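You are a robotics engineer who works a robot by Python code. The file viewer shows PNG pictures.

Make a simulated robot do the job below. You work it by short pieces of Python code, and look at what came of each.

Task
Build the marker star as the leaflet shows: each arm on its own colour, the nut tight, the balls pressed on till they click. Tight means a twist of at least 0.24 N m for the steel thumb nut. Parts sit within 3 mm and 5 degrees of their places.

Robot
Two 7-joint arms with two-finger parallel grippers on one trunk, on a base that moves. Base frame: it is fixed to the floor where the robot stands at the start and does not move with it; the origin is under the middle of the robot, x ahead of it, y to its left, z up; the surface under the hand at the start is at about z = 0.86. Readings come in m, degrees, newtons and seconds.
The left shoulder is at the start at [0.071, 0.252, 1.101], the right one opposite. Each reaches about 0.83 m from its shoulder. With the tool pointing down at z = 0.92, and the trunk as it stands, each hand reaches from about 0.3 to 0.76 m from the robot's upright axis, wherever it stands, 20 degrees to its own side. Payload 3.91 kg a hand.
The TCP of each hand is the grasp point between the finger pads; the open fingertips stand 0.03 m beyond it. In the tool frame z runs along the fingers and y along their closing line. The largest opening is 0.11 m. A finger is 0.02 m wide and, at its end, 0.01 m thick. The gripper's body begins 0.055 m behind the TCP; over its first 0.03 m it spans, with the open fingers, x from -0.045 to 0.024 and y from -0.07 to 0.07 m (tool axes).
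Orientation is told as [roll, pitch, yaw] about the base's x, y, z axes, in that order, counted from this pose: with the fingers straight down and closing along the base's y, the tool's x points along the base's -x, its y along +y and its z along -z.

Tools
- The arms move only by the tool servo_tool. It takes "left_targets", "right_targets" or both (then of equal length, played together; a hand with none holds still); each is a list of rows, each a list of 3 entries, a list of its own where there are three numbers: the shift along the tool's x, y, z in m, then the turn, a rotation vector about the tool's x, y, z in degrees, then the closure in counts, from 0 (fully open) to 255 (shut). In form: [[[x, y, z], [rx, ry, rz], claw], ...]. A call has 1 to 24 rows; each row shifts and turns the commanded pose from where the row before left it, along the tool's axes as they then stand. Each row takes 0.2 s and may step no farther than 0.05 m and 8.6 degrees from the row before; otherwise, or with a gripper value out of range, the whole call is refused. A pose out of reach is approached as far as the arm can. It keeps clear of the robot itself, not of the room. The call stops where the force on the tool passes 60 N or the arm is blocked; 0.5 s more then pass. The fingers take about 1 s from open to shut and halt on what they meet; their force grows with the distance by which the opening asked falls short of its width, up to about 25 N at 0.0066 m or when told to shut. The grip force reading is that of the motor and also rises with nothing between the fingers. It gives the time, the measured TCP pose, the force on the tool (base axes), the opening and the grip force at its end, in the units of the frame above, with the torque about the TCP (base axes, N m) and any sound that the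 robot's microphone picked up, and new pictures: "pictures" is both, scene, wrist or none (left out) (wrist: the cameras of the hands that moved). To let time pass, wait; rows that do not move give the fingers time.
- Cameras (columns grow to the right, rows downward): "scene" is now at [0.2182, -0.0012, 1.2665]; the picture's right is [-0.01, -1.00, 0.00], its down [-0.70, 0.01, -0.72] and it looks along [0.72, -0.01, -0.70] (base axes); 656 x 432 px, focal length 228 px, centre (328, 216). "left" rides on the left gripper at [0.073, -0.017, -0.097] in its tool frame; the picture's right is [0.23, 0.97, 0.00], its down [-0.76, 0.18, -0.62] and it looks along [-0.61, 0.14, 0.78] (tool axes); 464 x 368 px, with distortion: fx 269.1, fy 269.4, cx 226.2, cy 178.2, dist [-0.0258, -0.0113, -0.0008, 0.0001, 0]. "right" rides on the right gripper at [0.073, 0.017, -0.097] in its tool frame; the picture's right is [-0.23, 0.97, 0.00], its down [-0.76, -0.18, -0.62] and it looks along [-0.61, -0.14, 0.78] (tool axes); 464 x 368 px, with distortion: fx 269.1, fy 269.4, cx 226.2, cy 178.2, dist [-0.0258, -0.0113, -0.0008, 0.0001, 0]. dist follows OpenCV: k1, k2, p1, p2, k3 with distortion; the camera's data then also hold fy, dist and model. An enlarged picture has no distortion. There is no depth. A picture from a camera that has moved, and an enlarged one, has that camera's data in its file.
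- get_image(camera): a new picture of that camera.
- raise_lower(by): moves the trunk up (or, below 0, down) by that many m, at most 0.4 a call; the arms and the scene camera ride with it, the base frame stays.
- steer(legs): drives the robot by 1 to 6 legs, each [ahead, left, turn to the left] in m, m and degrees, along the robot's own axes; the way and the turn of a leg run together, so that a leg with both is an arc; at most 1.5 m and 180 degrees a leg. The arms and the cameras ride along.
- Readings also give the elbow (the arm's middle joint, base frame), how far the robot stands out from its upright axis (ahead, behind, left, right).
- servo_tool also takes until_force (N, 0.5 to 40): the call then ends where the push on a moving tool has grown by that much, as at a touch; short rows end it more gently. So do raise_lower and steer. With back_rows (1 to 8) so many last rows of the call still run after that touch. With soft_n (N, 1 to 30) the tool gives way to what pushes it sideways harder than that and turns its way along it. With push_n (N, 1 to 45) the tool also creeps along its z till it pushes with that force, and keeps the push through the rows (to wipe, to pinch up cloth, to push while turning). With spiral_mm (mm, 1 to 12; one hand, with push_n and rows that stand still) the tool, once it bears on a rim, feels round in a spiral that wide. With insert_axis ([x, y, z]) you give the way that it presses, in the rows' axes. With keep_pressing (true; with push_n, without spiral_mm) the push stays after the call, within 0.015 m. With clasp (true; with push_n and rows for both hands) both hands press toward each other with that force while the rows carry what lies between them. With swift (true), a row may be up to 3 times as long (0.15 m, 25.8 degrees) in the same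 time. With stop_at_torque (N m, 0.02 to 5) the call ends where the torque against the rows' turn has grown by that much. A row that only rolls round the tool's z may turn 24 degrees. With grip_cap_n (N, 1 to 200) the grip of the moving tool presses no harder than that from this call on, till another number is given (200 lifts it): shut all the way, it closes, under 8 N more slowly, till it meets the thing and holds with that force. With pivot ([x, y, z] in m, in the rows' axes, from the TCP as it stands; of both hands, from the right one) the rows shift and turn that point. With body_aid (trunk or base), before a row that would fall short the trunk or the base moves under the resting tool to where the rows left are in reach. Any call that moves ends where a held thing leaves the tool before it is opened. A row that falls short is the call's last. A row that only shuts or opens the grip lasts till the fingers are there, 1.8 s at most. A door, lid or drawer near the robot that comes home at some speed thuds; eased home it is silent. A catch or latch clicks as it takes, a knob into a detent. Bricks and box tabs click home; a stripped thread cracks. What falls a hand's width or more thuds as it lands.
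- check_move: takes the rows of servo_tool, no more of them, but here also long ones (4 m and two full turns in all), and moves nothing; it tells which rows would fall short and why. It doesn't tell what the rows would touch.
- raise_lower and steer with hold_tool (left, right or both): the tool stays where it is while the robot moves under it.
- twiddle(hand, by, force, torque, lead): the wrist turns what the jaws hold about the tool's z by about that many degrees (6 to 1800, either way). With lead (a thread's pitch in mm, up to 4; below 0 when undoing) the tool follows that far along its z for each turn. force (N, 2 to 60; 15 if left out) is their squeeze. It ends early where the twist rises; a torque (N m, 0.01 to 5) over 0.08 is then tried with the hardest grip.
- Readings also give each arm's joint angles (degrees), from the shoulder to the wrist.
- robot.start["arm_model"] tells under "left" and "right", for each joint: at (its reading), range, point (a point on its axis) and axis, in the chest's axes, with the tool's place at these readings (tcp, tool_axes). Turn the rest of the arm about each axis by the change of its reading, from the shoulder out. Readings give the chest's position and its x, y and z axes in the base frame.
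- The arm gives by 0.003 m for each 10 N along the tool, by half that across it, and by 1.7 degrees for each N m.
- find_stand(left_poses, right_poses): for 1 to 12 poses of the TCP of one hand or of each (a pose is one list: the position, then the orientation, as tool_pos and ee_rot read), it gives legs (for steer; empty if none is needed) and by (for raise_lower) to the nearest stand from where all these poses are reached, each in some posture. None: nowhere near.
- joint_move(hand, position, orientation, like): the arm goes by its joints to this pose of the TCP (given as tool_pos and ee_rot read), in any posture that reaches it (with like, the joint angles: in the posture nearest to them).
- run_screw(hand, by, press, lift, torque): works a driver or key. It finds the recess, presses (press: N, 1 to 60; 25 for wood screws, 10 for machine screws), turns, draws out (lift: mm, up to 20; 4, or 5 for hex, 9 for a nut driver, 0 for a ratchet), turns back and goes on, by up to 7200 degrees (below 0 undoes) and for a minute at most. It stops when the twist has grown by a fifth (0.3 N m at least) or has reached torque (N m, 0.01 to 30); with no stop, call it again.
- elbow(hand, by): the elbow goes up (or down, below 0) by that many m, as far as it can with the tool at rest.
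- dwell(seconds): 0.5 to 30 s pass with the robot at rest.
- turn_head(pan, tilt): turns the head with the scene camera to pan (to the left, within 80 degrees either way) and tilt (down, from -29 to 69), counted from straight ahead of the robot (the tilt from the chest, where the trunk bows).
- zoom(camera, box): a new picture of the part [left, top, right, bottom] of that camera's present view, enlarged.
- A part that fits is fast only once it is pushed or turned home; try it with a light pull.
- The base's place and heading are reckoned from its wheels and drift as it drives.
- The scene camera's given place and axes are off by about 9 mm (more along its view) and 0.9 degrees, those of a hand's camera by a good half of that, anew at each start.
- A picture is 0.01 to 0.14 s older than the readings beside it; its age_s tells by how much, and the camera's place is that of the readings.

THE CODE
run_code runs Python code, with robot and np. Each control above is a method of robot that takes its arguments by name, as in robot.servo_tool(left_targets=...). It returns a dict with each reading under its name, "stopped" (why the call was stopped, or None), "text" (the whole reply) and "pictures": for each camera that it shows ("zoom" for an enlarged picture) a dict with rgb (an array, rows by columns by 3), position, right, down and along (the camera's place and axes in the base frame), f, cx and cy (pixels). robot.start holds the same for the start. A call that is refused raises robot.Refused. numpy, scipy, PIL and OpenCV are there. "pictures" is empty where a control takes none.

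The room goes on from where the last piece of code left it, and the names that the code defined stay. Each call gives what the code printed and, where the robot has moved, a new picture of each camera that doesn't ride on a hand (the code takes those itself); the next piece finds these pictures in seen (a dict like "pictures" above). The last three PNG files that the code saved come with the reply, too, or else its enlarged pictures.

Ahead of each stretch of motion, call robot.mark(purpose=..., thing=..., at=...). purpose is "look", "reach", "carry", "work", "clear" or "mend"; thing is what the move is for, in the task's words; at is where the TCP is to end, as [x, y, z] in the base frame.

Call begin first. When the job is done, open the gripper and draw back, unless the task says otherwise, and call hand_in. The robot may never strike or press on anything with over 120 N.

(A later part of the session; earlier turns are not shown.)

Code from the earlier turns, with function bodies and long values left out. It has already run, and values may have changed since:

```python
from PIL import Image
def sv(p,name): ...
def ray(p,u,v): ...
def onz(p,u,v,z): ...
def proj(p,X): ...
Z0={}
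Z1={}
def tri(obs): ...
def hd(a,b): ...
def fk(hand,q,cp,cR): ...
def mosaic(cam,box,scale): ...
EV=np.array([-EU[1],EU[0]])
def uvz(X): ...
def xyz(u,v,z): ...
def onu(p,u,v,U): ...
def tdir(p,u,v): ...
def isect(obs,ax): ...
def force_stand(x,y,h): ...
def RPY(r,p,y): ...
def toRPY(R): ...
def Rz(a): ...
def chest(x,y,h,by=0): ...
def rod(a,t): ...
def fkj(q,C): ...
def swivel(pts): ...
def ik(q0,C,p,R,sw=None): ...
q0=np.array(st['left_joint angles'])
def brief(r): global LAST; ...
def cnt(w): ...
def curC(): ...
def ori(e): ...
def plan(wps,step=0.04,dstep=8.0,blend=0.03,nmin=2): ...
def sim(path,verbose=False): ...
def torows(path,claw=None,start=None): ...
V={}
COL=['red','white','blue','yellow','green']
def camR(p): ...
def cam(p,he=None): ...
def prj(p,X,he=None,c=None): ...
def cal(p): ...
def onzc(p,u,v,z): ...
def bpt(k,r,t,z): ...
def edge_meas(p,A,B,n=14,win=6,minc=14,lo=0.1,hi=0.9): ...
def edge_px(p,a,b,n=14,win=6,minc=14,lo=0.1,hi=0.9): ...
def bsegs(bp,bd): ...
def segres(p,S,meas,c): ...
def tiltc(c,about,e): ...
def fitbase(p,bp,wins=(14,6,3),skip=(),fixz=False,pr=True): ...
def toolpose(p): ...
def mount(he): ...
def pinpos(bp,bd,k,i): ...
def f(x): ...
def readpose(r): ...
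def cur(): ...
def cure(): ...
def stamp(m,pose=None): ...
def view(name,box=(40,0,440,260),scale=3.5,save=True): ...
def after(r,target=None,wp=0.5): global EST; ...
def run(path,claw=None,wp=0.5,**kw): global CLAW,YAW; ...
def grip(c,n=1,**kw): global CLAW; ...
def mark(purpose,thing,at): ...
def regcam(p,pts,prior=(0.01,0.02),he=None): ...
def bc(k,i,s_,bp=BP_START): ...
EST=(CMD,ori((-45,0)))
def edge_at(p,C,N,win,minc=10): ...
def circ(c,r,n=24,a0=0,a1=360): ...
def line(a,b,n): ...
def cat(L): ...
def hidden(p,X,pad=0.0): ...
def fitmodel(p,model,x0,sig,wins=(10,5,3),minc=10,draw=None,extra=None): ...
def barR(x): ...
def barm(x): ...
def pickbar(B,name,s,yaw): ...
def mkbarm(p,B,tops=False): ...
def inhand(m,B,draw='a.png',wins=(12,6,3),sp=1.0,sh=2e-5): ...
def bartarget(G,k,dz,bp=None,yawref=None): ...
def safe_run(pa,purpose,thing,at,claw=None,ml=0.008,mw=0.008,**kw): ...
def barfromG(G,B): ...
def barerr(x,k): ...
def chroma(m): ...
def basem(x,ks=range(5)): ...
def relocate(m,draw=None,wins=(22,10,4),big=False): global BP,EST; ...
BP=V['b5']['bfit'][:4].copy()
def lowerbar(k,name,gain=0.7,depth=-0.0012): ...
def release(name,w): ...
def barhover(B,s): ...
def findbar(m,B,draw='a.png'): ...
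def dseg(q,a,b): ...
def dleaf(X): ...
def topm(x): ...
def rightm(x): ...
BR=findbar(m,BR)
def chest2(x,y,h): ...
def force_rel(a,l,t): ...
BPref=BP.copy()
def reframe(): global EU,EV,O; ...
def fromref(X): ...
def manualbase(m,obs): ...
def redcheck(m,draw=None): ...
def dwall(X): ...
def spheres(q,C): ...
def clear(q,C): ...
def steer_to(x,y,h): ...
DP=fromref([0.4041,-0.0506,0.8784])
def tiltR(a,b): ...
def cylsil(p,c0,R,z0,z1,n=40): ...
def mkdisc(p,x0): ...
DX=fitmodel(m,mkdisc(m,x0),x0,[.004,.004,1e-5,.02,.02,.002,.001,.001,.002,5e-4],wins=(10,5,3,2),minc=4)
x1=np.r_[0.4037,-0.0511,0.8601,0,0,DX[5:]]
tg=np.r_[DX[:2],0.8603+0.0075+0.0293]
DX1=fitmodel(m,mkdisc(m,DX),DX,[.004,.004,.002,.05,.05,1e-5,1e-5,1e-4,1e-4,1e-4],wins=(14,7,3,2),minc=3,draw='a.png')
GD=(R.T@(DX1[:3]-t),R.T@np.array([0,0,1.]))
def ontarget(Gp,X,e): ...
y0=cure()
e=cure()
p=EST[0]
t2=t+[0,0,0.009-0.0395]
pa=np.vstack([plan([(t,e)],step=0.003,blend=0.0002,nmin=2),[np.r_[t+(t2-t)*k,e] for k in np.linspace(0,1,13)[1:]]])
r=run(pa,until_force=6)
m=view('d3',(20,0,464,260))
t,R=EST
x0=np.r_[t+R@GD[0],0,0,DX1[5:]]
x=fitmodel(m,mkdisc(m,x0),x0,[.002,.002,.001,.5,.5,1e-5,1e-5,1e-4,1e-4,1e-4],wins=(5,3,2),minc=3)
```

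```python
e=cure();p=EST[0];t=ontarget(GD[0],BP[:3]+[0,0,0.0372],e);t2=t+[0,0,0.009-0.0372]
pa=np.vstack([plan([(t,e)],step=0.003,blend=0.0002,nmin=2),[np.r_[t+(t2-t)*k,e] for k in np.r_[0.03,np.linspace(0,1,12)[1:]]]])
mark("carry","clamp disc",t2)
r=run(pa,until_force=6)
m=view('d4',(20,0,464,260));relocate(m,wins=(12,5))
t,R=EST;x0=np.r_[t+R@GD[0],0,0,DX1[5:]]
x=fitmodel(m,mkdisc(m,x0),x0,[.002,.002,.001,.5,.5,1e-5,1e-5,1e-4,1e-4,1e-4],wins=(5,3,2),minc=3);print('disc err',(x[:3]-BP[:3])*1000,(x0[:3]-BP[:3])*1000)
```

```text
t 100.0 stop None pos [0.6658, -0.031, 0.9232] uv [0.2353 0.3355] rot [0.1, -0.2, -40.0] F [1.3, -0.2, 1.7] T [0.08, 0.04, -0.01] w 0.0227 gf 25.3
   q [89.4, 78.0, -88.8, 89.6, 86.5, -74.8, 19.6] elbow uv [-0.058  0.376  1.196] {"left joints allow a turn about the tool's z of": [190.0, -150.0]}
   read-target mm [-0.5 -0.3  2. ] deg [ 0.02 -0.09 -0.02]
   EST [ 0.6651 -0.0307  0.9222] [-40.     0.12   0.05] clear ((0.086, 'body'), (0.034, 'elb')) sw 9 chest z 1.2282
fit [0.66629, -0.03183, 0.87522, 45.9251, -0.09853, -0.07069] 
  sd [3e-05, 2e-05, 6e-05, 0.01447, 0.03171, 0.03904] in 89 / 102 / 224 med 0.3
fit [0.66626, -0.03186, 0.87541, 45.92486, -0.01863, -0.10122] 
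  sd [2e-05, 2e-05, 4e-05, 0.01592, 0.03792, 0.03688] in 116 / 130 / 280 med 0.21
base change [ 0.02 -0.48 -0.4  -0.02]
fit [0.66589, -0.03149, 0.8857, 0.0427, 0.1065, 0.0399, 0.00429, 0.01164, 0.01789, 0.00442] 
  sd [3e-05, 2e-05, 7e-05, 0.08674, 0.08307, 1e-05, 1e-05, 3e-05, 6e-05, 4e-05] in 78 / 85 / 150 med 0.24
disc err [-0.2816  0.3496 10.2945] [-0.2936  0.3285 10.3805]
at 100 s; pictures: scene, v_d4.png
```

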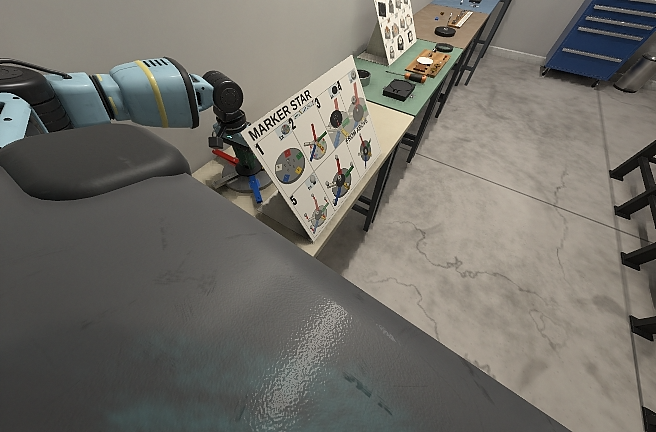

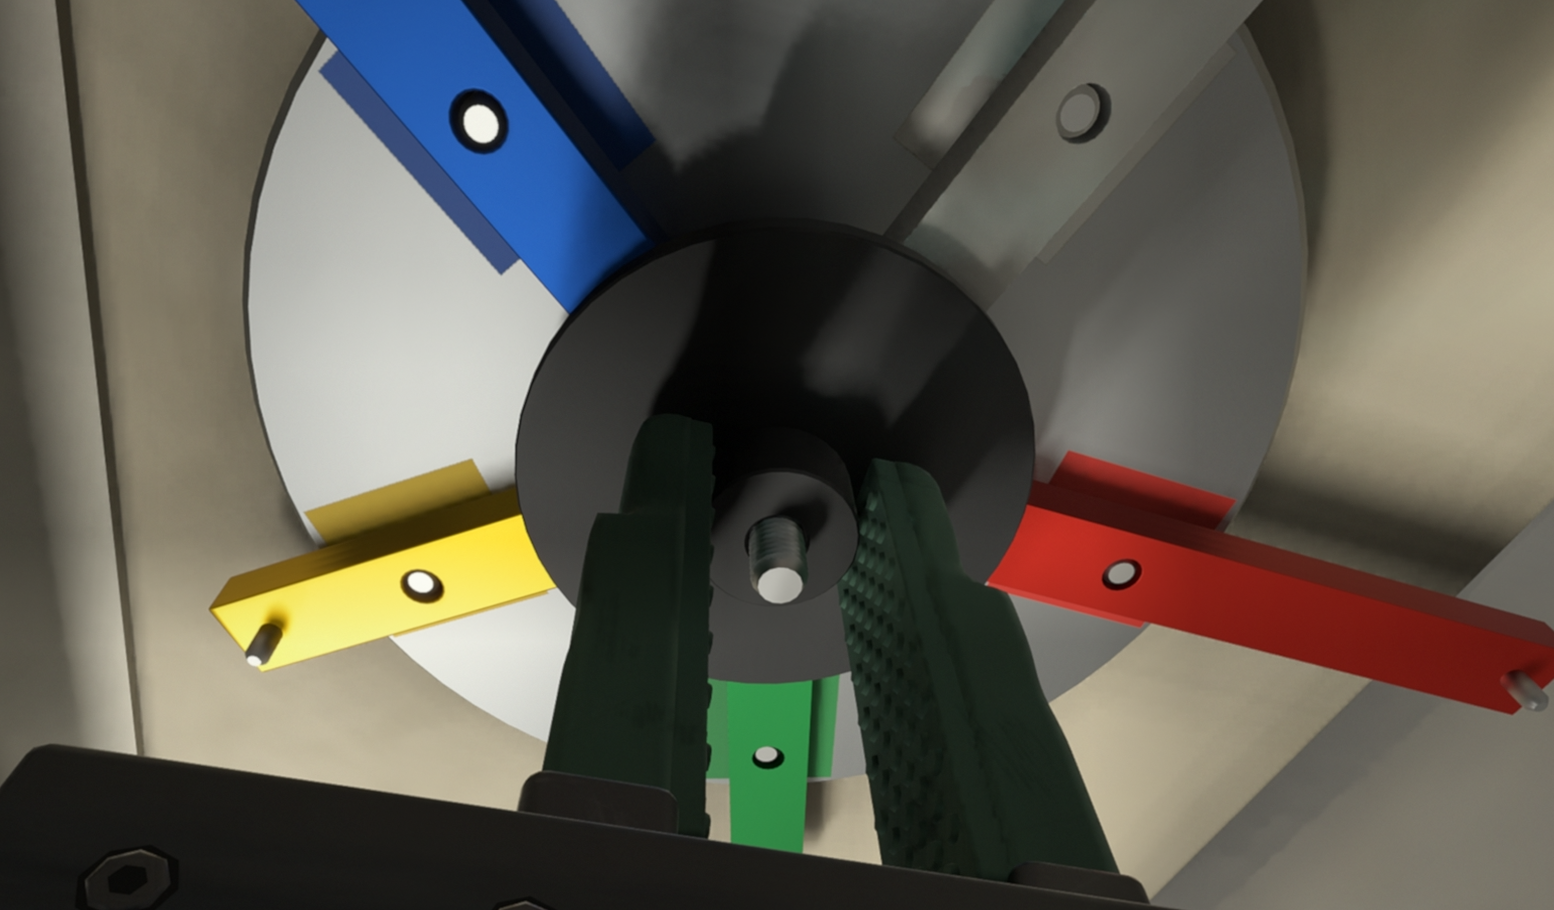

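```python
release("clamp disc",0.05)
m=view('d5',(20,0,464,260));relocate(m,wins=(12,5))
def flatbar(k,B): return np.r_[BP[:3]+Rz(BP[3]+72*k)@[0.028,0,0.010],BP[3]+72*k,0,0,B[6:]]
x,_=inhand(m,flatbar(0,BR),wins=(6,3),sp=1,draw=None);barerr(x,0)
def sphsil(p,c,r,n=48):
    d=c-cam(p)[0];L=np.linalg.norm(d);d=d/L;e1=np.cross(d,cam(p)[1][:,1]);e1/=np.linalg.norm(e1);e2=np.cross(d,e1);a=np.linspace(0,2*np.pi,n,endpoint=False)[:,None]
    return c-d*r*r/L+r*np.sqrt(1-r*r/L/L)*(np.cos(a)*e1+np.sin(a)*e2),-np.sin(a)*e1+np.cos(a)*e2
BALLS={}
for i,obs_ in {1:[('y0',382,646),('s1',27,470)],2:[('y0',320,430),('y1',366,571)],3:[('y0',231,114),('y1',214,195)],4:[('g0',1139,313),('g1',1286,411)],5:[('g0',1009,557),('g1',1092,696)]}.items():
    X_,res=tri([(cal(V[n]),u,v) for n,u,v in obs_]);print(i,X_,uvz(fromref(X_)),res)
for n,u,v in [('y0',382,646),('y0',320,430),('y0',231,114),('y1',366,571),('y1',214,195),('g0',1139,313),('g0',1009,557),('g1',1286,411),('g1',1092,696)]:
    p=V[n];x=fitmodel(p,lambda x:sphsil(p,x[:3],x[3]),np.r_[onzc(p,u,v,0.89),0.011],[.005,.005,.005,1e-6],wins=(14,6,3));print(n,uvz(fromref(x[:3])))
```

```text
t 100.8 stop None pos [0.6657, -0.0306, 0.9229] uv [0.2349 0.3357] rot [0.1, -0.2, -40.0] F [0.4, 0.3, 0.6] T [0.0, -0.01, -0.04] w 0.0497 gf 0.0
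   q [89.3, 78.0, -88.9, 89.6, 86.4, -74.7, 19.6] elbow uv [-0.058  0.376  1.196] {'left_mean force': [0.0, 0.14, 0.64], 'right_mean force': [0.44, 0.1, -0.15], "left joints allow a turn about the tool's z of": [190.0, -150.0]}
   read-target mm [0.  0.6 0.3] deg [-0.03 -0.17 -0.01]
   EST [ 0.6651 -0.0305  0.9224] [-40.     0.09   0.04] clear ((0.086, 'body'), (0.034, 'elb')) sw 9 chest z 1.2282
fit [0.6664, -0.03156, 0.87635, 45.96563, -0.01879, -0.03206] 
  sd [3e-05, 2e-05, 6e-05, 0.01452, 0.03458, 0.03663] in 86 / 92 / 224 med 0.31
fit [0.66635, -0.03158, 0.87664, 45.9286, 0.03684, -0.02205] 
  sd [3e-05, 2e-05, 4e-05, 0.01464, 0.03942, 0.03581] in 118 / 123 / 280 med 0.27
base change [0.16 0.24 1.23 0.  ]
fit [0.68723, -0.01154, 0.88433, 46.66397, 0.50291, 0.07058, 0.016, 0.00999, 0.127, 0.00332, 0.01001] 
  sd [0.00024, 5e-05, 0.00033, 0.05738, 0.11267, 0.18824, 1e-05, 2e-05, 2e-05, 2e-05, 2e-05] in 53 / 58 / 132 med 0.09
fit [0.68688, -0.01158, 0.88478, 46.60951, 0.38694, 0.04578, 0.016, 0.01, 0.127, 0.00332, 0.01] 
  sd [0.00025, 5e-05, 0.00033, 0.05195, 0.10045, 0.12191, 1e-05, 2e-05, 2e-05, 2e-05, 2e-05] in 84 / 87 / 174 med 0.1
in hand [-0.0044  0.0285  0.0376] [ 0.14 -0.38 86.61]
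hole errors mm (radial, across, height) [[0.75, -0.82, -1.86], [0.74, -0.39, -1.61]]
1 [ 0.9165 -0.1133  0.8888] [0.4731 0.452  0.8888] [0.1 0.1]
2 [ 0.8848 -0.1455  0.8902] [0.4736 0.4068 0.8902] [0. 0.]
3 [ 0.8531 -0.1768  0.8923] [0.4736 0.3623 0.8923] [0. 0.]
4 [ 0.8556 -0.1786  0.8874] [0.4766 0.3628 0.8874] [0.8 0.8]
5 [ 0.8242 -0.2113  0.887 ] [0.4778 0.3175 0.887 ] [0.5 0.5]
fit [0.91547, -0.11353, 0.88997, 0.011] 
  sd [0.00041, 0.0001, 0.00045, 0.0] in 25 / 26 / 48 med 0.15
y0 [0.4725 0.4511 0.89  ]
fit [0.88527, -0.1451, 0.88931, 0.011] 
  sd [0.0001, 2e-05, 0.00016, 0.0] in 45 / 47 / 48 med 0.19
y0 [0.4737 0.4074 0.8893]
fit [0.8546, -0.17679, 0.8891, 0.011] 
  sd [5e-05, 2e-05, 0.00012, 0.0] in 48 / 48 / 48 med 0.22
y0 [0.4746 0.3634 0.8891]
fit [0.88568, -0.14501, 0.88886, 0.011] 
  sd [9e-05, 2e-05, 9e-05, 0.0] in 47 / 47 / 48 med 0.28
y1 [0.4739 0.4078 0.8889]
fit [0.85509, -0.17686, 0.88881, 0.011] 
  sd [4e-05, 2e-05, 7e-05, 0.0] in 45 / 48 / 48 med 0.22
y1 [0.475  0.3637 0.8888]
fit [0.85417, -0.1781, 0.88887, 0.011] 
  sd [4e-05, 9e-05, 0.00014, 0.0] in 48 / 48 / 48 med 0.2
g0 [0.4753 0.3621 0.8889]
fit [0.82338, -0.20966, 0.88896, 0.011] 
  sd [3e-05, 0.00022, 0.00028, 0.0] in 33 / 33 / 48 med 0.21
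g0 [0.476 0.318 0.889]
fit [0.85504, -0.17684, 0.88891, 0.011] 
  sd [3e-05, 7e-05, 9e-05, 0.0] in 47 / 48 / 48 med 0.37
g1 [0.475  0.3636 0.8889]
fit [0.82428, -0.20836, 0.88931, 0.011] 
  sd [2e-05, 0.00014, 0.00012, 0.0] in 40 / 40 / 48 med 0.21
g1 [0.4758 0.3196 0.8893]
at 101 s; pictures: scene, v_d5.png
```

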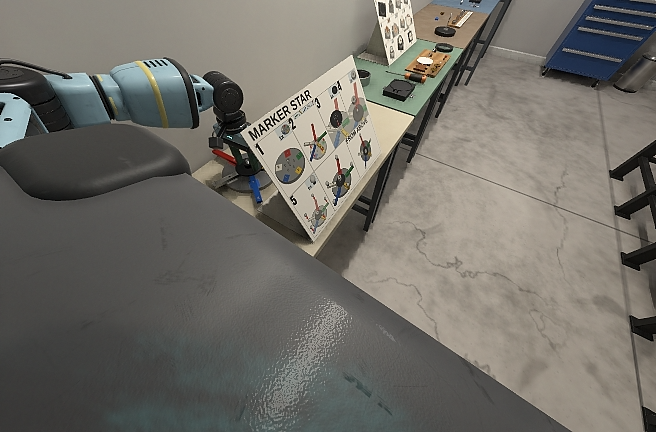

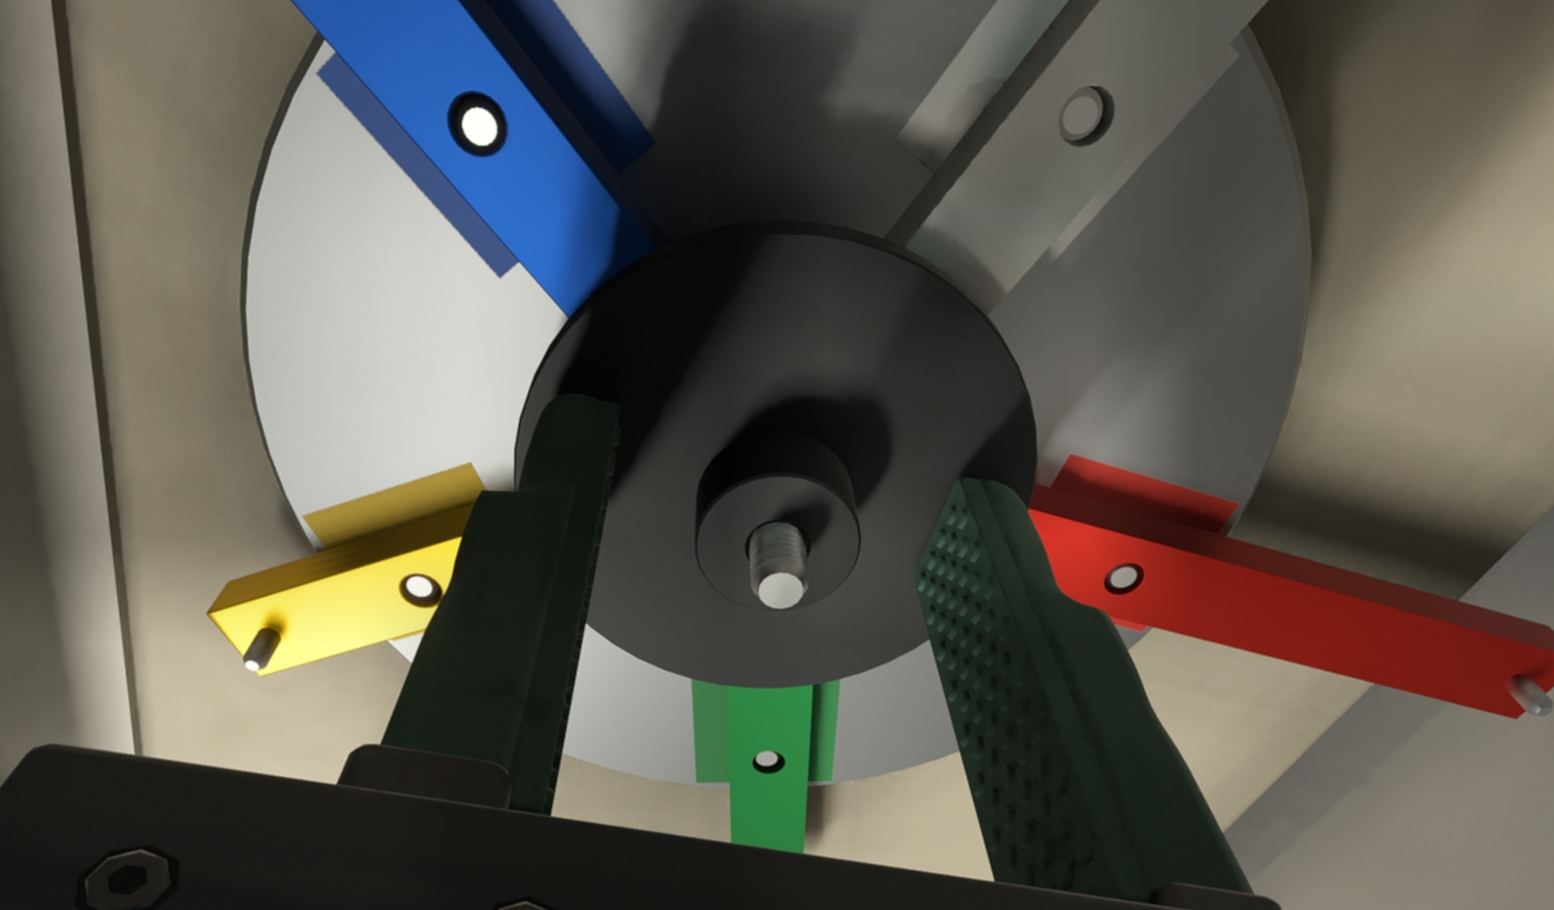

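```python
BUV={i+1:(0.473+0.0009*i,0.4515-0.044*i,0.889) for i in range(5)}
RP={0:0.147,1:0.108,2:0.134,3:0.095,4:0.121}
def post(k,z): return BP[:3]+Rz(BP[3]+72*k)@[RP[k],0,z]
GB=np.array([0,0,0.021])
def tst(C,n,p,e,sws=(5,20)):
    o=[]
    for sw in sws:
        q,er=ik(np.array([95,90,-90,80,90,-70,0.]),C,np.array(p),ori(e),sw);o.append((round(er,1),clear(q,C)))
    print('  ',n,e,np.round(q),[(float(a),b) for a,b in o])
for S_ in [(-0.012,-0.072,-68)]:
  C=chest2(*S_);print(S_,uvz(fkj(q0,C)[2][1]))
  tst(C,'nut',fromref([0.6255,0.1698,0.893]),(45.5,0))
  for T_ in (22,30):
    for i,ys in {1:(5,20),2:(-15,0),3:(-15,),4:(-15,-75),5:(-75,)}.items():
        for y in ys: tst(C,f'ball{i}',ontarget(GB,xyz(*BUV[i]),(y,T_)),(y,T_))
    for k,ys in {0:(45,),1:(-10,),4:(-15,),2:(-45,-70),3:(-70,)}.items():
        for y in ys: tst(C,COL[k],ontarget(GB,post(k,0.029),(y,T_)),(y,T_))
```

```text
(-0.012, -0.072, -68) [-0.0841  0.0402  1.2227]
   nut (45.5, 0) [ 103.  136. -115.  101.   87.  -64.   79.] [(0.0, ((0.204, 'cam'), (0.013, 'wr'))), (0.0, ((0.204, 'cam'), (0.013, 'fore')))]
   ball1 (5, 22) [ 85.  70. -92.  32.  91. -54.  39.] [(0.0, ((0.022, 'elb'), (0.005, 'body'))), (0.0, ((0.026, 'elb'), (0.005, 'body')))]
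   ball1 (20, 22) [ 86.  64. -94.  22.  90. -59.  51.] [(0.0, ((-0.007, 'elb'), (0.019, 'body'))), (0.0, ((-0.004, 'elb'), (0.019, 'body')))]
   ball2 (-15, 22) [ 86.  78. -93.  50.  91. -50.  29.] [(0.0, ((0.054, 'elb'), (0.038, 'body'))), (0.0, ((0.06, 'elb'), (0.038, 'body')))]
   ball2 (0, 22) [ 88.  76. -96.  49.  85. -54.  48.] [(0.0, ((0.044, 'elb'), (0.046, 'body'))), (0.0, ((0.051, 'elb'), (0.046, 'body')))]
   ball3 (-15, 22) [  92.   79. -100.   60.   85.  -50.   41.] [(0.0, ((0.06, 'elb'), (0.082, 'body'))), (0.0, ((0.068, 'elb'), (0.082, 'body')))]
   ball4 (-15, 22) [  98.   79. -106.   68.   80.  -51.   51.] [(0.0, ((0.039, 'cam'), (0.125, 'elb'))), (0.0, ((0.039, 'cam'), (0.126, 'body')))]
   ball4 (-75, 22) [ 87.  78. -95.  52. 118. -52. -43.] [(0.0, ((0.055, 'elb'), (0.096, 'body'))), (0.0, ((0.062, 'elb'), (0.096, 'body')))]
   ball5 (-75, 22) [  93.   79. -101.   62.  112.  -48.  -32.] [(0.0, ((0.033, 'body'), (0.124, 'elb'))), (0.0, ((0.033, 'body'), (0.127, 'elb')))]
   red (45, 22) [  99.  111. -107.   89.   69.  -68.  100.] [(0.0, ((0.158, 'cam'), (0.011, 'body'))), (0.0, ((0.158, 'cam'), (0.011, 'body')))]
   white (-10, 22) [  99.  138. -113.  127.   56.  -51.   60.] [(0.0, ((0.112, 'fore'), (0.074, 'elb'))), (0.0, ((0.112, 'fore'), (0.06, 'elb')))]
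   green (-15, 22) [  92.  102. -101.   93.   73.  -51.   53.] [(0.0, ((0.098, 'cam'), (0.055, 'elb'))), (0.0, ((0.098, 'cam'), (0.063, 'elb')))]
   blue (-45, 22) [  98.  129. -116.  140.   50.  -49.   47.] [(0.0, ((0.02, 'body'), (0.058, 'elb'))), (0.0, ((0.02, 'body'), (0.045, 'elb')))]
   blue (-70, 22) [  98.  131. -114.  135.   69.  -43.    6.] [(0.0, ((0.031, 'body'), (0.06, 'elb'))), (0.0, ((0.031, 'body'), (0.047, 'elb')))]
   yellow (-70, 22) [  93.  111. -103.  110.   86.  -42.   -2.] [(0.0, ((0.023, 'body'), (0.04, 'elb'))), (0.0, ((0.023, 'body'), (0.04, 'elb')))]
   ball1 (5, 30) [ 81.  77. -89.  48.  76. -49.  56.] [(0.0, ((0.047, 'elb'), (0.015, 'body'))), (0.0, ((0.052, 'elb'), (0.015, 'body')))]
   ball1 (20, 30) [ 85.  71. -93.  40.  74. -55.  69.] [(0.0, ((0.023, 'elb'), (0.03, 'body'))), (0.0, ((0.029, 'elb'), (0.03, 'body')))]
   ball2 (-15, 30) [ 76.  82. -85.  61.  78. -42.  42.] [(0.0, ((0.075, 'elb'), (0.044, 'body'))), (0.0, ((0.08, 'elb'), (0.044, 'body')))]
   ball2 (0, 30) [ 84.  79. -93.  60.  71. -49.  62.] [(0.0, ((0.061, 'elb'), (0.054, 'body'))), (0.0, ((0.067, 'elb'), (0.054, 'body')))]
   ball3 (-15, 30) [ 85.  83. -94.  69.  71. -44.  54.] [(0.0, ((0.069, 'cam'), (0.088, 'body'))), (0.0, ((0.069, 'cam'), (0.088, 'body')))]
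   ball4 (-15, 30) [  94.   82. -103.   76.   65.  -47.   63.] [(0.0, ((0.028, 'cam'), (0.114, 'elb'))), (0.0, ((0.028, 'cam'), (0.118, 'elb')))]
   ball4 (-75, 30) [ 74.  82. -82.  56. 124. -45. -49.] [(0.0, ((0.072, 'elb'), (0.089, 'body'))), (0.0, ((0.076, 'elb'), (0.089, 'body')))]
   ball5 (-75, 30) [ 81.  83. -90.  66. 117. -40. -37.] [(0.0, ((0.039, 'body'), (0.111, 'elb'))), (0.0, ((0.039, 'body'), (0.113, 'elb')))]
   red (45, 30) [ 101.  110. -111.   94.   59.  -71.  108.] [(0.0, ((0.141, 'cam'), (0.024, 'body'))), (0.0, ((0.141, 'cam'), (0.024, 'body')))]
   white (-10, 30) [ 101.  142. -118.  130.   41.  -48.   68.] [(0.0, ((0.113, 'fore'), (0.081, 'body'))), (0.0, ((0.113, 'fore'), (0.067, 'elb')))]
   green (-15, 30) [  97.  105. -107.   98.   59.  -46.   64.] [(0.0, ((0.086, 'cam'), (0.047, 'elb'))), (0.0, ((0.086, 'cam'), (0.052, 'elb')))]
   blue (-45, 30) [ 101.  134. -122.  142.   38.  -44.   50.] [(0.0, ((0.021, 'body'), (0.073, 'elb'))), (0.0, ((0.021, 'body'), (0.053, 'elb')))]
   blue (-70, 30) [ 100.  136. -118.  135.   69.  -35.   -0.] [(0.0, ((0.047, 'body'), (0.074, 'elb'))), (0.0, ((0.047, 'body'), (0.056, 'elb')))]
   yellow (-70, 30) [  98.  114. -110.  112.   86.  -34.   -5.] [(0.0, ((0.028, 'body'), (0.041, 'elb'))), (0.0, ((0.028, 'body'), (0.037, 'elb')))]
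at 101 s; pictures: none, as the robot has not moved
```

```python
p=EST[0];y0=cure()
tg=xyz(0.15,0.385,0.98)
pa=plan([(p+[0,0,0.042],y0),(tg,(40,0))],blend=0.02,step=0.03)
r=safe_run(pa,"reach","steel thumb nut",fromref([0.6255,0.1698,0.893]))
r=steer_to(-0.012,-0.072,-68)
m=view('s3',(0,0,440,260),save=False);relocate(m,'b.png',wins=(25,12,5),big=True);reframe();print(BP-BPref)
```

```text
sim rows 13 leaf (0.09, 'body') wall (0.016, 'elb') err 0.0 q [ 93.  95. -87. 101.  89. -80.  93.] sw 8
t 103.8 stop None pos [0.6408, 0.0666, 0.9784] uv [0.148  0.3858] rot [0.0, 0.2, 40.0] F [0.0, 0.2, -0.7] T [-0.02, 0.0, 0.06] w 0.0497 gf 0.1
   q [87.7, 95.1, -82.2, 100.6, 89.8, -79.5, 93.1] elbow uv [-0.154  0.395  1.225] {"left joints allow a turn about the tool's z of": [260.0, -70.0]}
   read-target mm [ 0.1  1.1 -1.3] deg [-0.11  0.15 -0.04]
   EST [0.6416 0.0651 0.9794] [39.98 -0.09  0.01] clear ((0.105, 'cam'), (0.016, 'elb')) sw 8 chest z 1.2282
t 107.3 stop None pos [0.6409, 0.0713, 0.9789] uv [0.1447 0.3892] rot [0.3, 0.1, 40.4] F [0.0, -0.3, -0.2] T [-0.02, 0.0, 0.01] w 0.0497 gf 0.0
   q [92.0, 128.5, -95.3, 109.1, 93.3, -72.0, 87.4] elbow uv [-0.149  0.369  1.26 ] {}
   EST [0.6404 0.0711 0.9792] [40.35 -0.17  0.26] clear ((0.107, 'cam'), (0.042, 'fore')) sw 17 chest z 1.2275
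[-0.0152, -0.0698, -67.4] shoulder [-0.084   0.0404  1.2221]
fit [0.66617, -0.03014, 0.87674, 46.09865, 0.02822, -0.02982] 
  sd [7e-05, 6e-05, 0.00016, 0.04837, 0.04842, 0.04921] in 53 / 56 / 224 med 0.22
fit [0.66659, -0.03011, 0.87582, 46.05819, 0.018, -0.05965] 
  sd [4e-05, 3e-05, 0.00017, 0.02301, 0.09884, 0.12814] in 89 / 92 / 280 med 0.16
base change [ 0.14  1.47 -0.81  0.13]
[-0.0005 -0.0033 -0.0008 -0.2303]
at 107 s; pictures: scene, b.png
```

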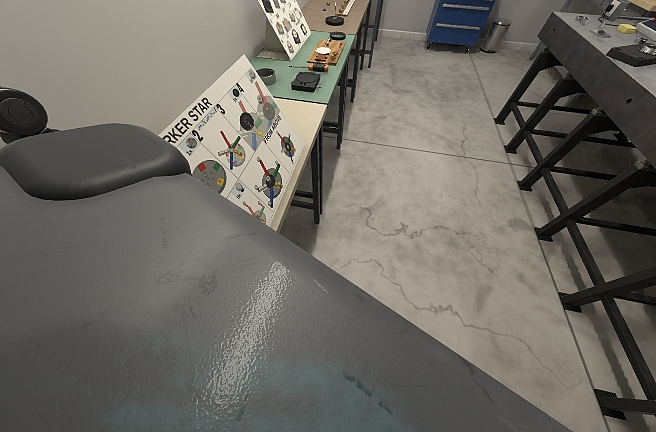

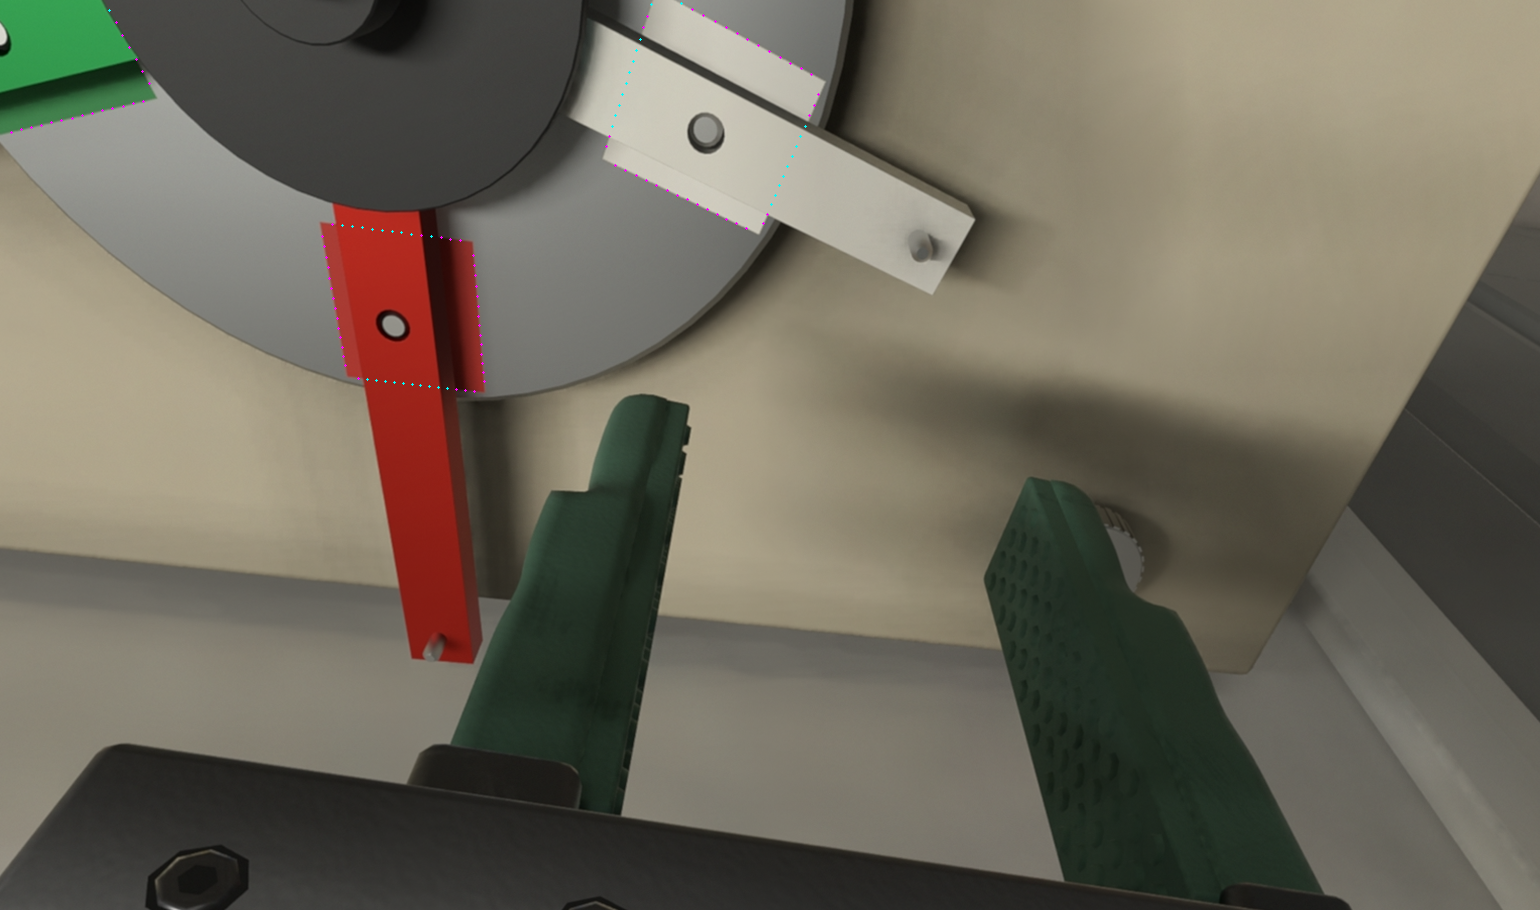

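```python
NP=fromref([0.6255,0.1698,0.875]);hov=NP+np.r_[-0.008*EV,0.052]
pa=plan([(hov+np.r_[-0.004*EV,0.028],(45.5,0)),(hov,(45.5,0))],blend=0.02,step=0.025)
r=safe_run(pa,"reach","steel thumb nut",NP+[0,0,0.018])
m=view('n0')
```

```text
sim rows 7 leaf (0.112, 'cam') wall (0.018, 'fore') err 0.0 q [  96.  137. -108.  105.   91.  -63.   80.] sw 23
t 109.0 stop None pos [0.6207, 0.1613, 0.9267] uv [0.0673 0.4369] rot [0.0, -0.2, 45.5] F [0.0, -0.8, 0.7] T [0.03, 0.01, -0.03] w 0.0497 gf 0.0
   q [94.4, 136.6, -108.2, 105.5, 91.4, -62.6, 80.1] elbow uv [-0.193  0.355  1.258] {"left joints allow a turn about the tool's z of": [250.0, -90.0]}
   read-target mm [ 0.1 -0.5 -0.4] deg [ 0.19 -0.03 -0.07]
   EST [0.6201 0.1608 0.9268] [45.47  0.08  0.05] clear ((0.181, 'cam'), (0.018, 'fore')) sw 24 chest z 1.2273
at 109 s; pictures: scene, v_n0.png
```

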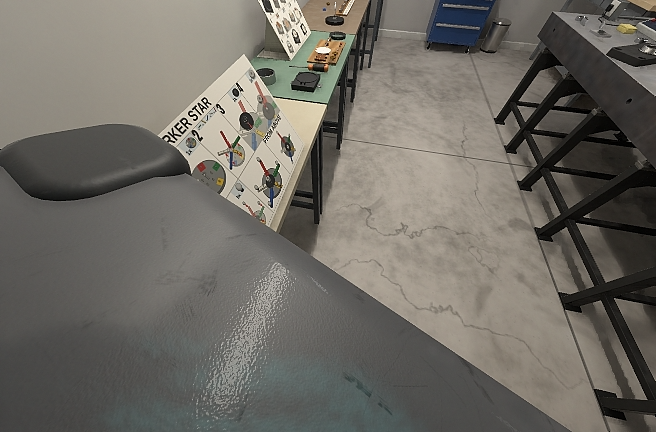

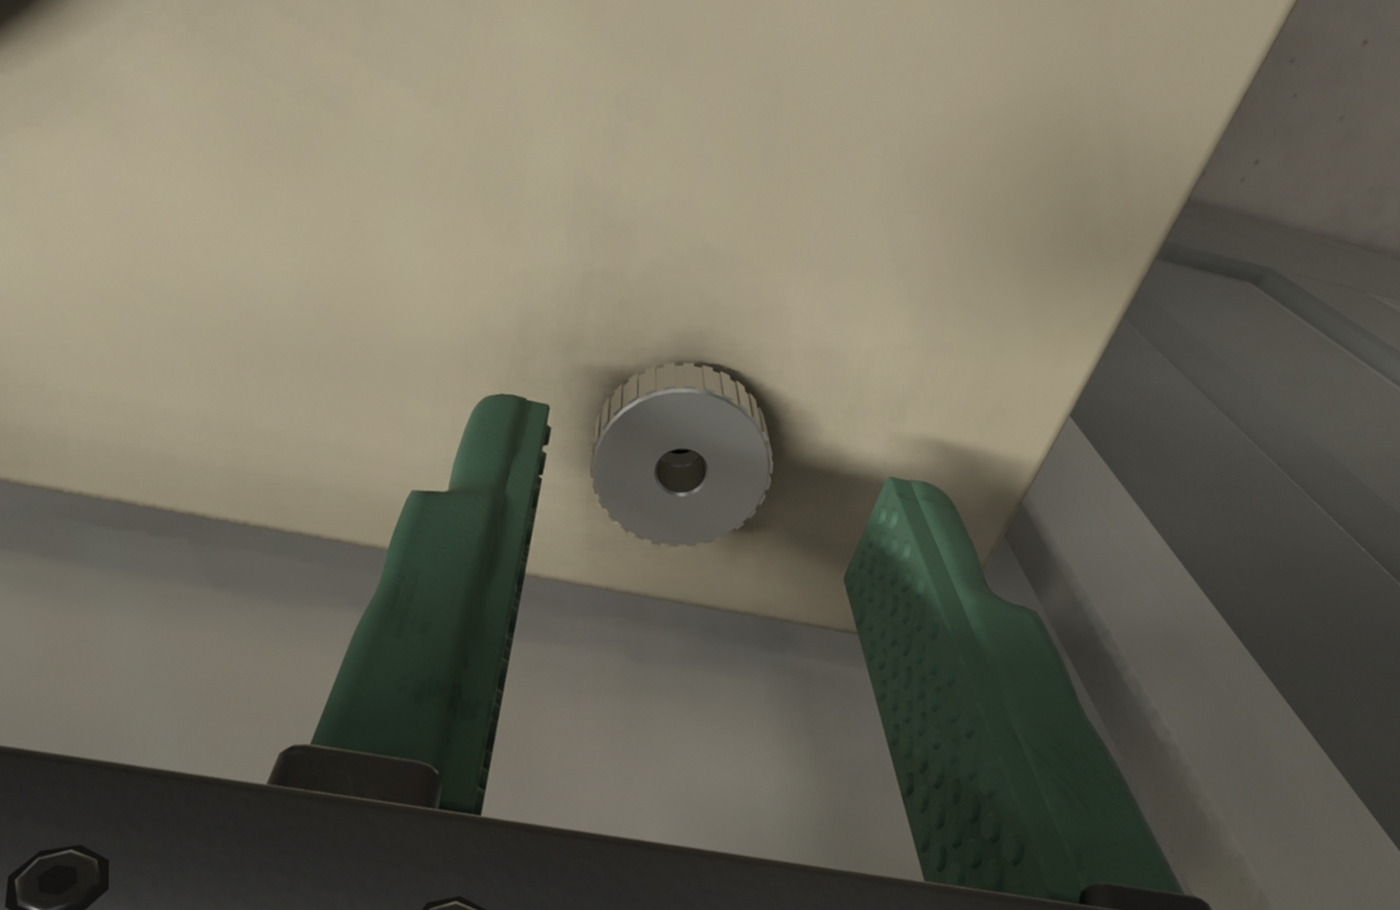

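```python
def moved(p):  # an older view, carried into the present frame by the base's fit
    b0=p['BP'];Q=Rz(BP[3]-b0[3]);o=cal(p);o['position']=BP[:3]+Q@(o['position']-b0[:3])
    for k in('right','down','along'): o[k]=Q@o[k]
    return o
X_,res=tri([(cal(m),681,471.5),(moved(V['r2']),1362,788)]);print(X_,uvz(X_),res)
# nut: x,y,z of top centre, tiltx, tilty, R, knurl height, hole r
def mknut(p,x0):
    az,ha=cylsil(p,x0[:3],x0[5],0,0)
    def mod(x):
        X,T=cat([circ([0,0,-x[6]],x[5],40,az-ha+10,az+ha-10),circ([0,0,-0.0005],x[5],70,az+ha+10,az+360-ha-10),circ([0,0,0],x[7],30)]);R=tiltR(x[3],x[4]);return x[:3]+X@R.T,T@R.T
    return mod
x0=np.r_[X_,0,0,0.016,0.010,0.0045]
NX=fitmodel(m,mknut(m,x0),x0,[.003,.003,1e-5,.01,.01,.002,.003,.001],wins=(10,5,3),minc=6,draw='a.png')
Image.fromarray(np.hstack([Z0['nut']['rgb'],Z1['nut']['rgb']])).save('b.png')
tg=np.r_[NX[:2],NX[2]+0.0293-0.0125];sim(plan([(tg,(45.5,0))]))
```

```text
[0.6272 0.1664 0.8748] [0.0682 0.4451 0.8748] [0.1 0.1]
fit [0.62697, 0.16614, 0.87476, 0.00021, 0.00021, 0.01623, 0.00762, 0.00444] 
  sd [2e-05, 3e-05, 1e-05, 0.01, 0.01, 2e-05, 0.00014, 2e-05] in 81 / 138 / 140 med 0.89
sim rows 2 leaf (0.193, 'cam') wall (0.011, 'fore') err 0.0 q [  97.  134. -115.  101.   90.  -59.   79.] sw 26
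at 109 s; pictures: a.png, b.png
```

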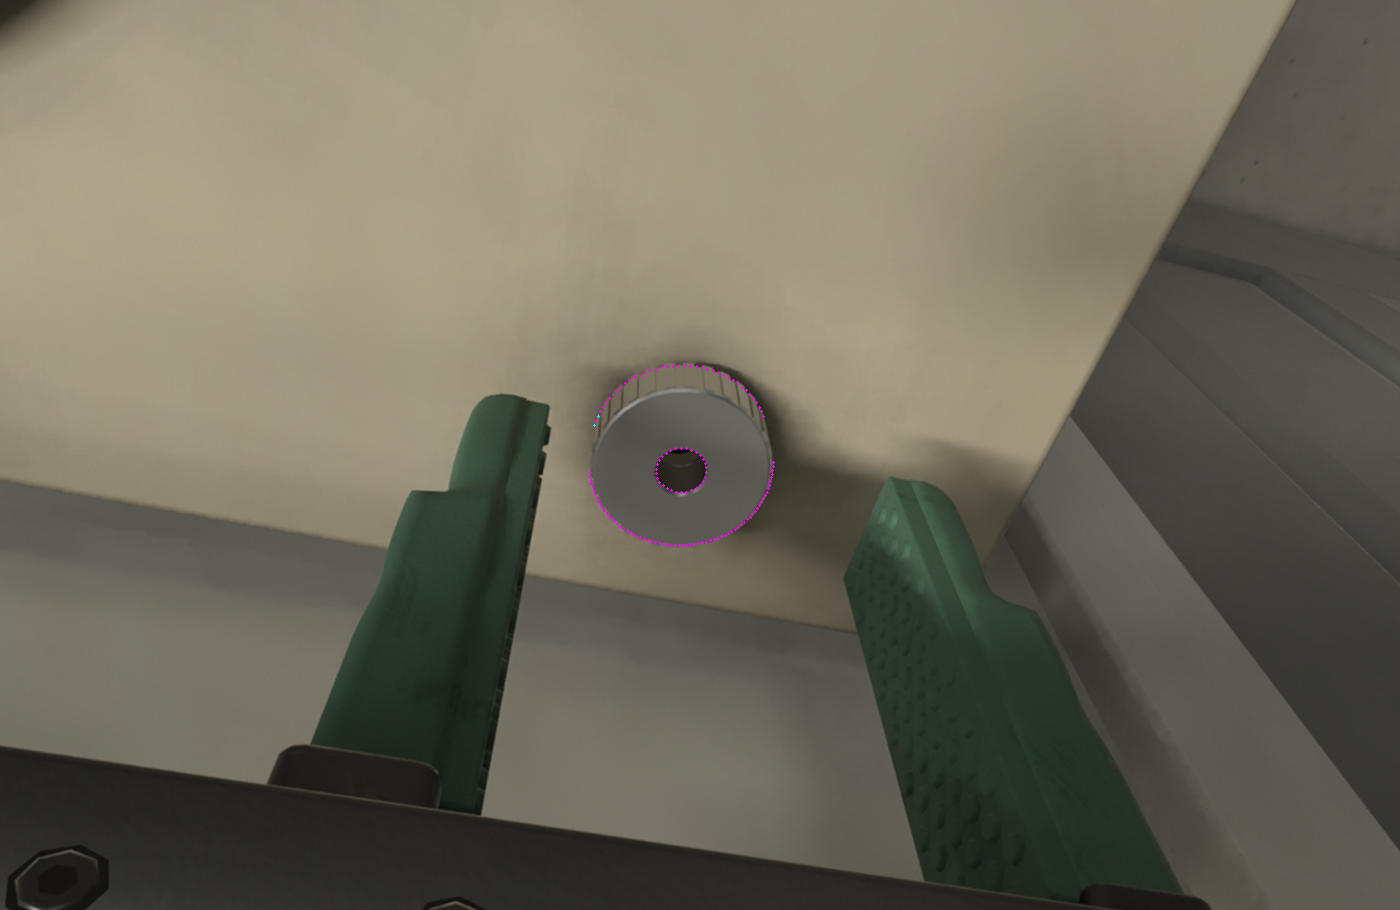

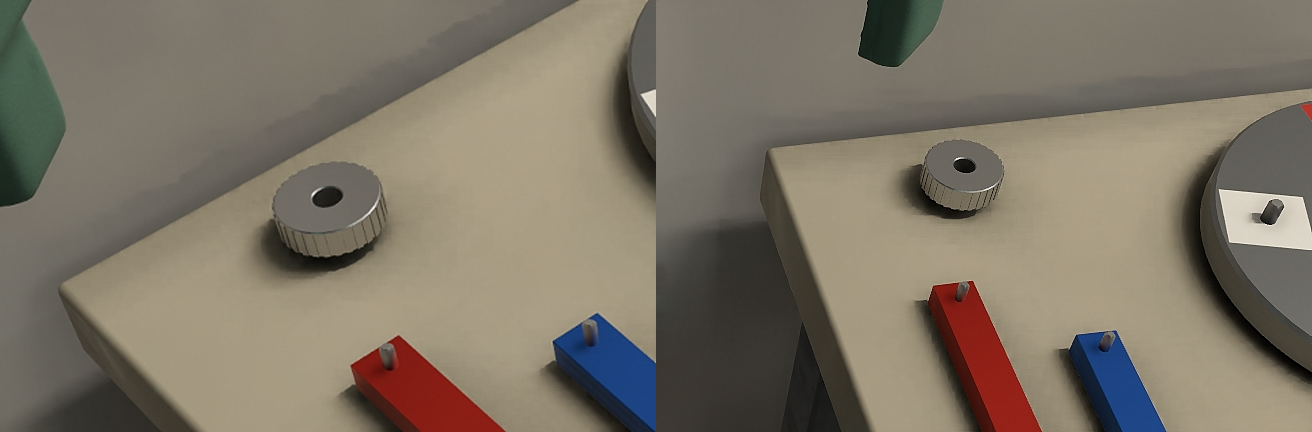

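```python
tg=np.r_[X_[:2],X_[2]+0.0293-0.012]
pa=plan([(tg+[0,0,0.016],(45.5,0)),(tg,(45.5,0))],step=0.008,blend=0.006)
r=safe_run(pa,"reach","steel thumb nut",tg,until_force=6);assert not r['stopped']
m=view('n1',(140,80,340,220),5,save=False)
r=grip(255,2);after(r,np.r_[EST[0],cure()],0.65)
m=view('n2',(140,80,340,220),6)
```

```text
sim rows 7 leaf (0.182, 'cam') wall (0.011, 'fore') err 0.0 q [  97.  134. -114.  101.   90.  -59.   79.] sw 26
t 111.0 stop None pos [0.6283, 0.1655, 0.8938] uv [0.0696 0.4453] rot [0.0, 0.4, 45.4] F [1.5, 0.0, 1.0] T [0.01, 0.01, 0.02] w 0.0497 gf 0.1
   q [98.1, 133.9, -114.4, 100.7, 90.3, -59.5, 78.4] elbow uv [-0.183  0.359  1.24 ] {"left joints allow a turn about the tool's z of": [250.0, -90.0]}
   read-target mm [ 0.4 -0.5  1.1] deg [-0.25  0.21 -0.08]
   EST [0.6274 0.1662 0.8926] [45.46 -0.16 -0.01] clear ((0.205, 'cam'), (0.011, 'fore')) sw 25 chest z 1.2279
t 112.0 stop None pos [0.6283, 0.1654, 0.8939] uv [0.0697 0.4452] rot [0.0, 0.4, 45.4] F [-0.5, 0.3, -0.8] T [0.0, -0.03, 0.01] w 0.0303 gf 25.0
   q [98.1, 133.9, -114.4, 100.7, 90.3, -59.5, 78.4] elbow uv [-0.183  0.359  1.24 ] {'left_mean force': [-0.02, 0.25, 0.42], 'right_mean force': [-0.03, 0.19, -0.08], "left joints allow a turn about the tool's z of": [250.0, -90.0]}
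   read-target mm [ 0.2 -0.3  0.6] deg [-0.13  0.09 -0.04]
   EST [0.6275 0.1661 0.8928] [45.45 -0.22 -0.02] clear ((0.205, 'cam'), (0.011, 'fore')) sw 25 chest z 1.2279
at 112 s; pictures: scene, v_n2.png
```

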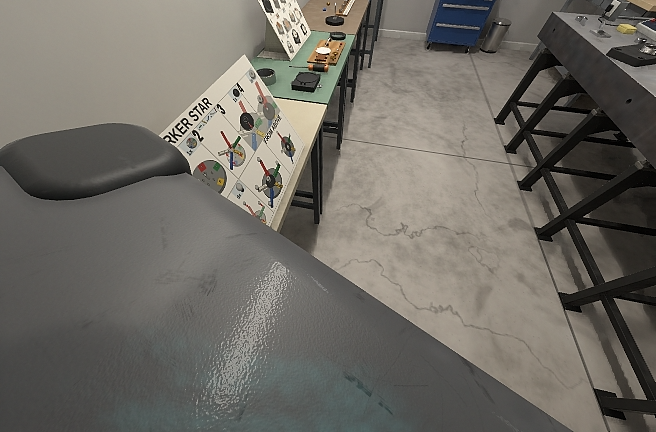

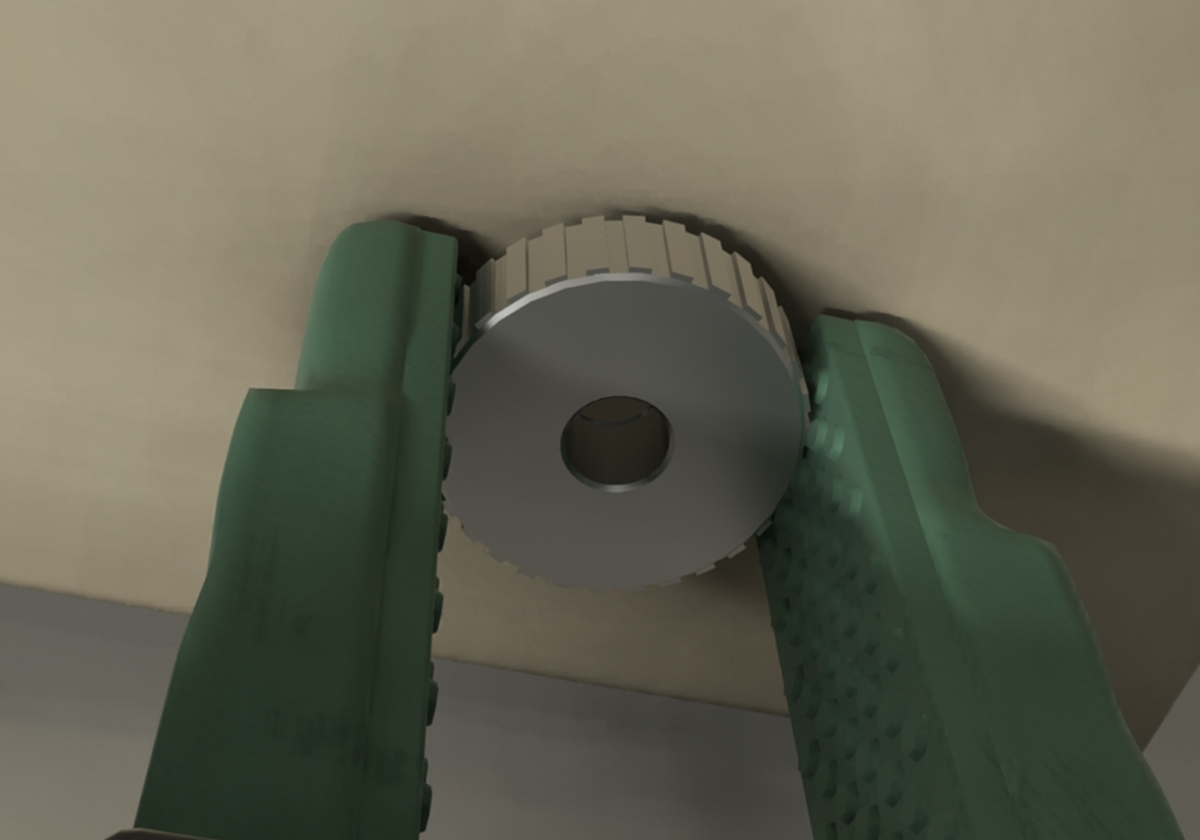

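```python
def nuttop(x): return cat([circ(x[:3],x[3],40,EST_AZ-55,EST_AZ+55),circ(x[:3],x[4],30)])
EST_AZ=225
a0=fitmodel(V['n0'],nuttop,np.r_[X_,0.0154,0.0046],[.001,.001,1e-6,.001,.001],wins=(2,2),minc=4)
Xn=onzc(m,616.5,444,0.8748)
a2=fitmodel(m,nuttop,np.r_[Xn,a0[3:]],[.001,.001,1e-6,.001,.001],wins=(3,2),minc=4)
t,R=m['T'];print(R.T@(Xn-t),R.T@(a2[:3]-t))
GN=R.T@(Xn-[0,0,0.0145]-t);GNup=R.T@np.array([0,0,1.]);print(GN,GNup)
e=(85,0,0);t=ontarget(GN,BP[:3]+[0,0,0.044],e);p=EST[0];y0=cure()
pa=plan([(p+np.r_[-0.012*EV,0.05],y0),(xyz(0.13,0.385,0.972),(52,0)),(np.r_[t[:2],0.978],e),(t,e)],blend=0.022,step=0.028)
r=safe_run(pa,"carry","steel thumb nut",t-[0,0,0.006])
m=view('n3',(0,0,464,260),save=False);relocate(m,'b.png');t,R=EST;print('nut err',(t+R@GN-BP[:3])*1000)
```

```text
fit [0.62714, 0.16645, 0.87476, 0.01522, 0.00472] 
  sd [4e-05, 5e-05, 0.0, 5e-05, 4e-05] in 55 / 55 / 70 med 0.13
fit [0.62739, 0.16611, 0.8748, 0.01524, 0.00479] 
  sd [1e-05, 1e-05, 0.0, 1e-05, 1e-05] in 66 / 66 / 70 med 0.19
[0.    0.    0.018] [-0.      0.0001  0.018 ]
[-0.      0.      0.0325] [ 0.0038 -0.0004 -1.    ]
sim rows 12 leaf (0.091, 'cam') wall (0.012, 'fore') err 0.0 q [ 91. 112. -95. 104.  91. -71. 144.] sw 17
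t 114.8 stop None pos [0.6687, -0.0302, 0.9518] uv [0.2376 0.337 ] rot [-0.1, -0.1, 84.7] F [-0.4, -0.4, 0.0] T [0.0, 0.05, 0.0] w 0.0303 gf 25.5
   q [91.2, 112.1, -94.9, 103.7, 91.0, -70.4, 143.5] elbow uv [-0.053  0.376  1.243] {"left joints allow a turn about the tool's z of": [310.0, -20.0]}
   read-target mm [ 1.6  0.2 -0.8] deg [ 0.06 -0.11 -0.31]
   EST [ 0.6673 -0.0301  0.9519] [84.84  0.04 -0.05] clear ((0.1, 'cam'), (0.039, 'elb')) sw 17 chest z 1.2275
fit [0.66668, -0.0311, 0.87628, 46.04642, -0.04021, 0.0789] 
  sd [2e-05, 3e-05, 7e-05, 0.01993, 0.0455, 0.04201] in 82 / 103 / 224 med 0.4
fit [0.66653, -0.03122, 0.87648, 46.15348, -0.08541, 0.20882] 
  sd [2e-05, 2e-05, 5e-05, 0.01741, 0.05393, 0.05021] in 116 / 116 / 280 med 0.24
base change [ 0.33 -0.97  0.64  0.1 ]
nut err [ 0.5983  1.1294 42.9373]
at 115 s; pictures: scene, b.png
```

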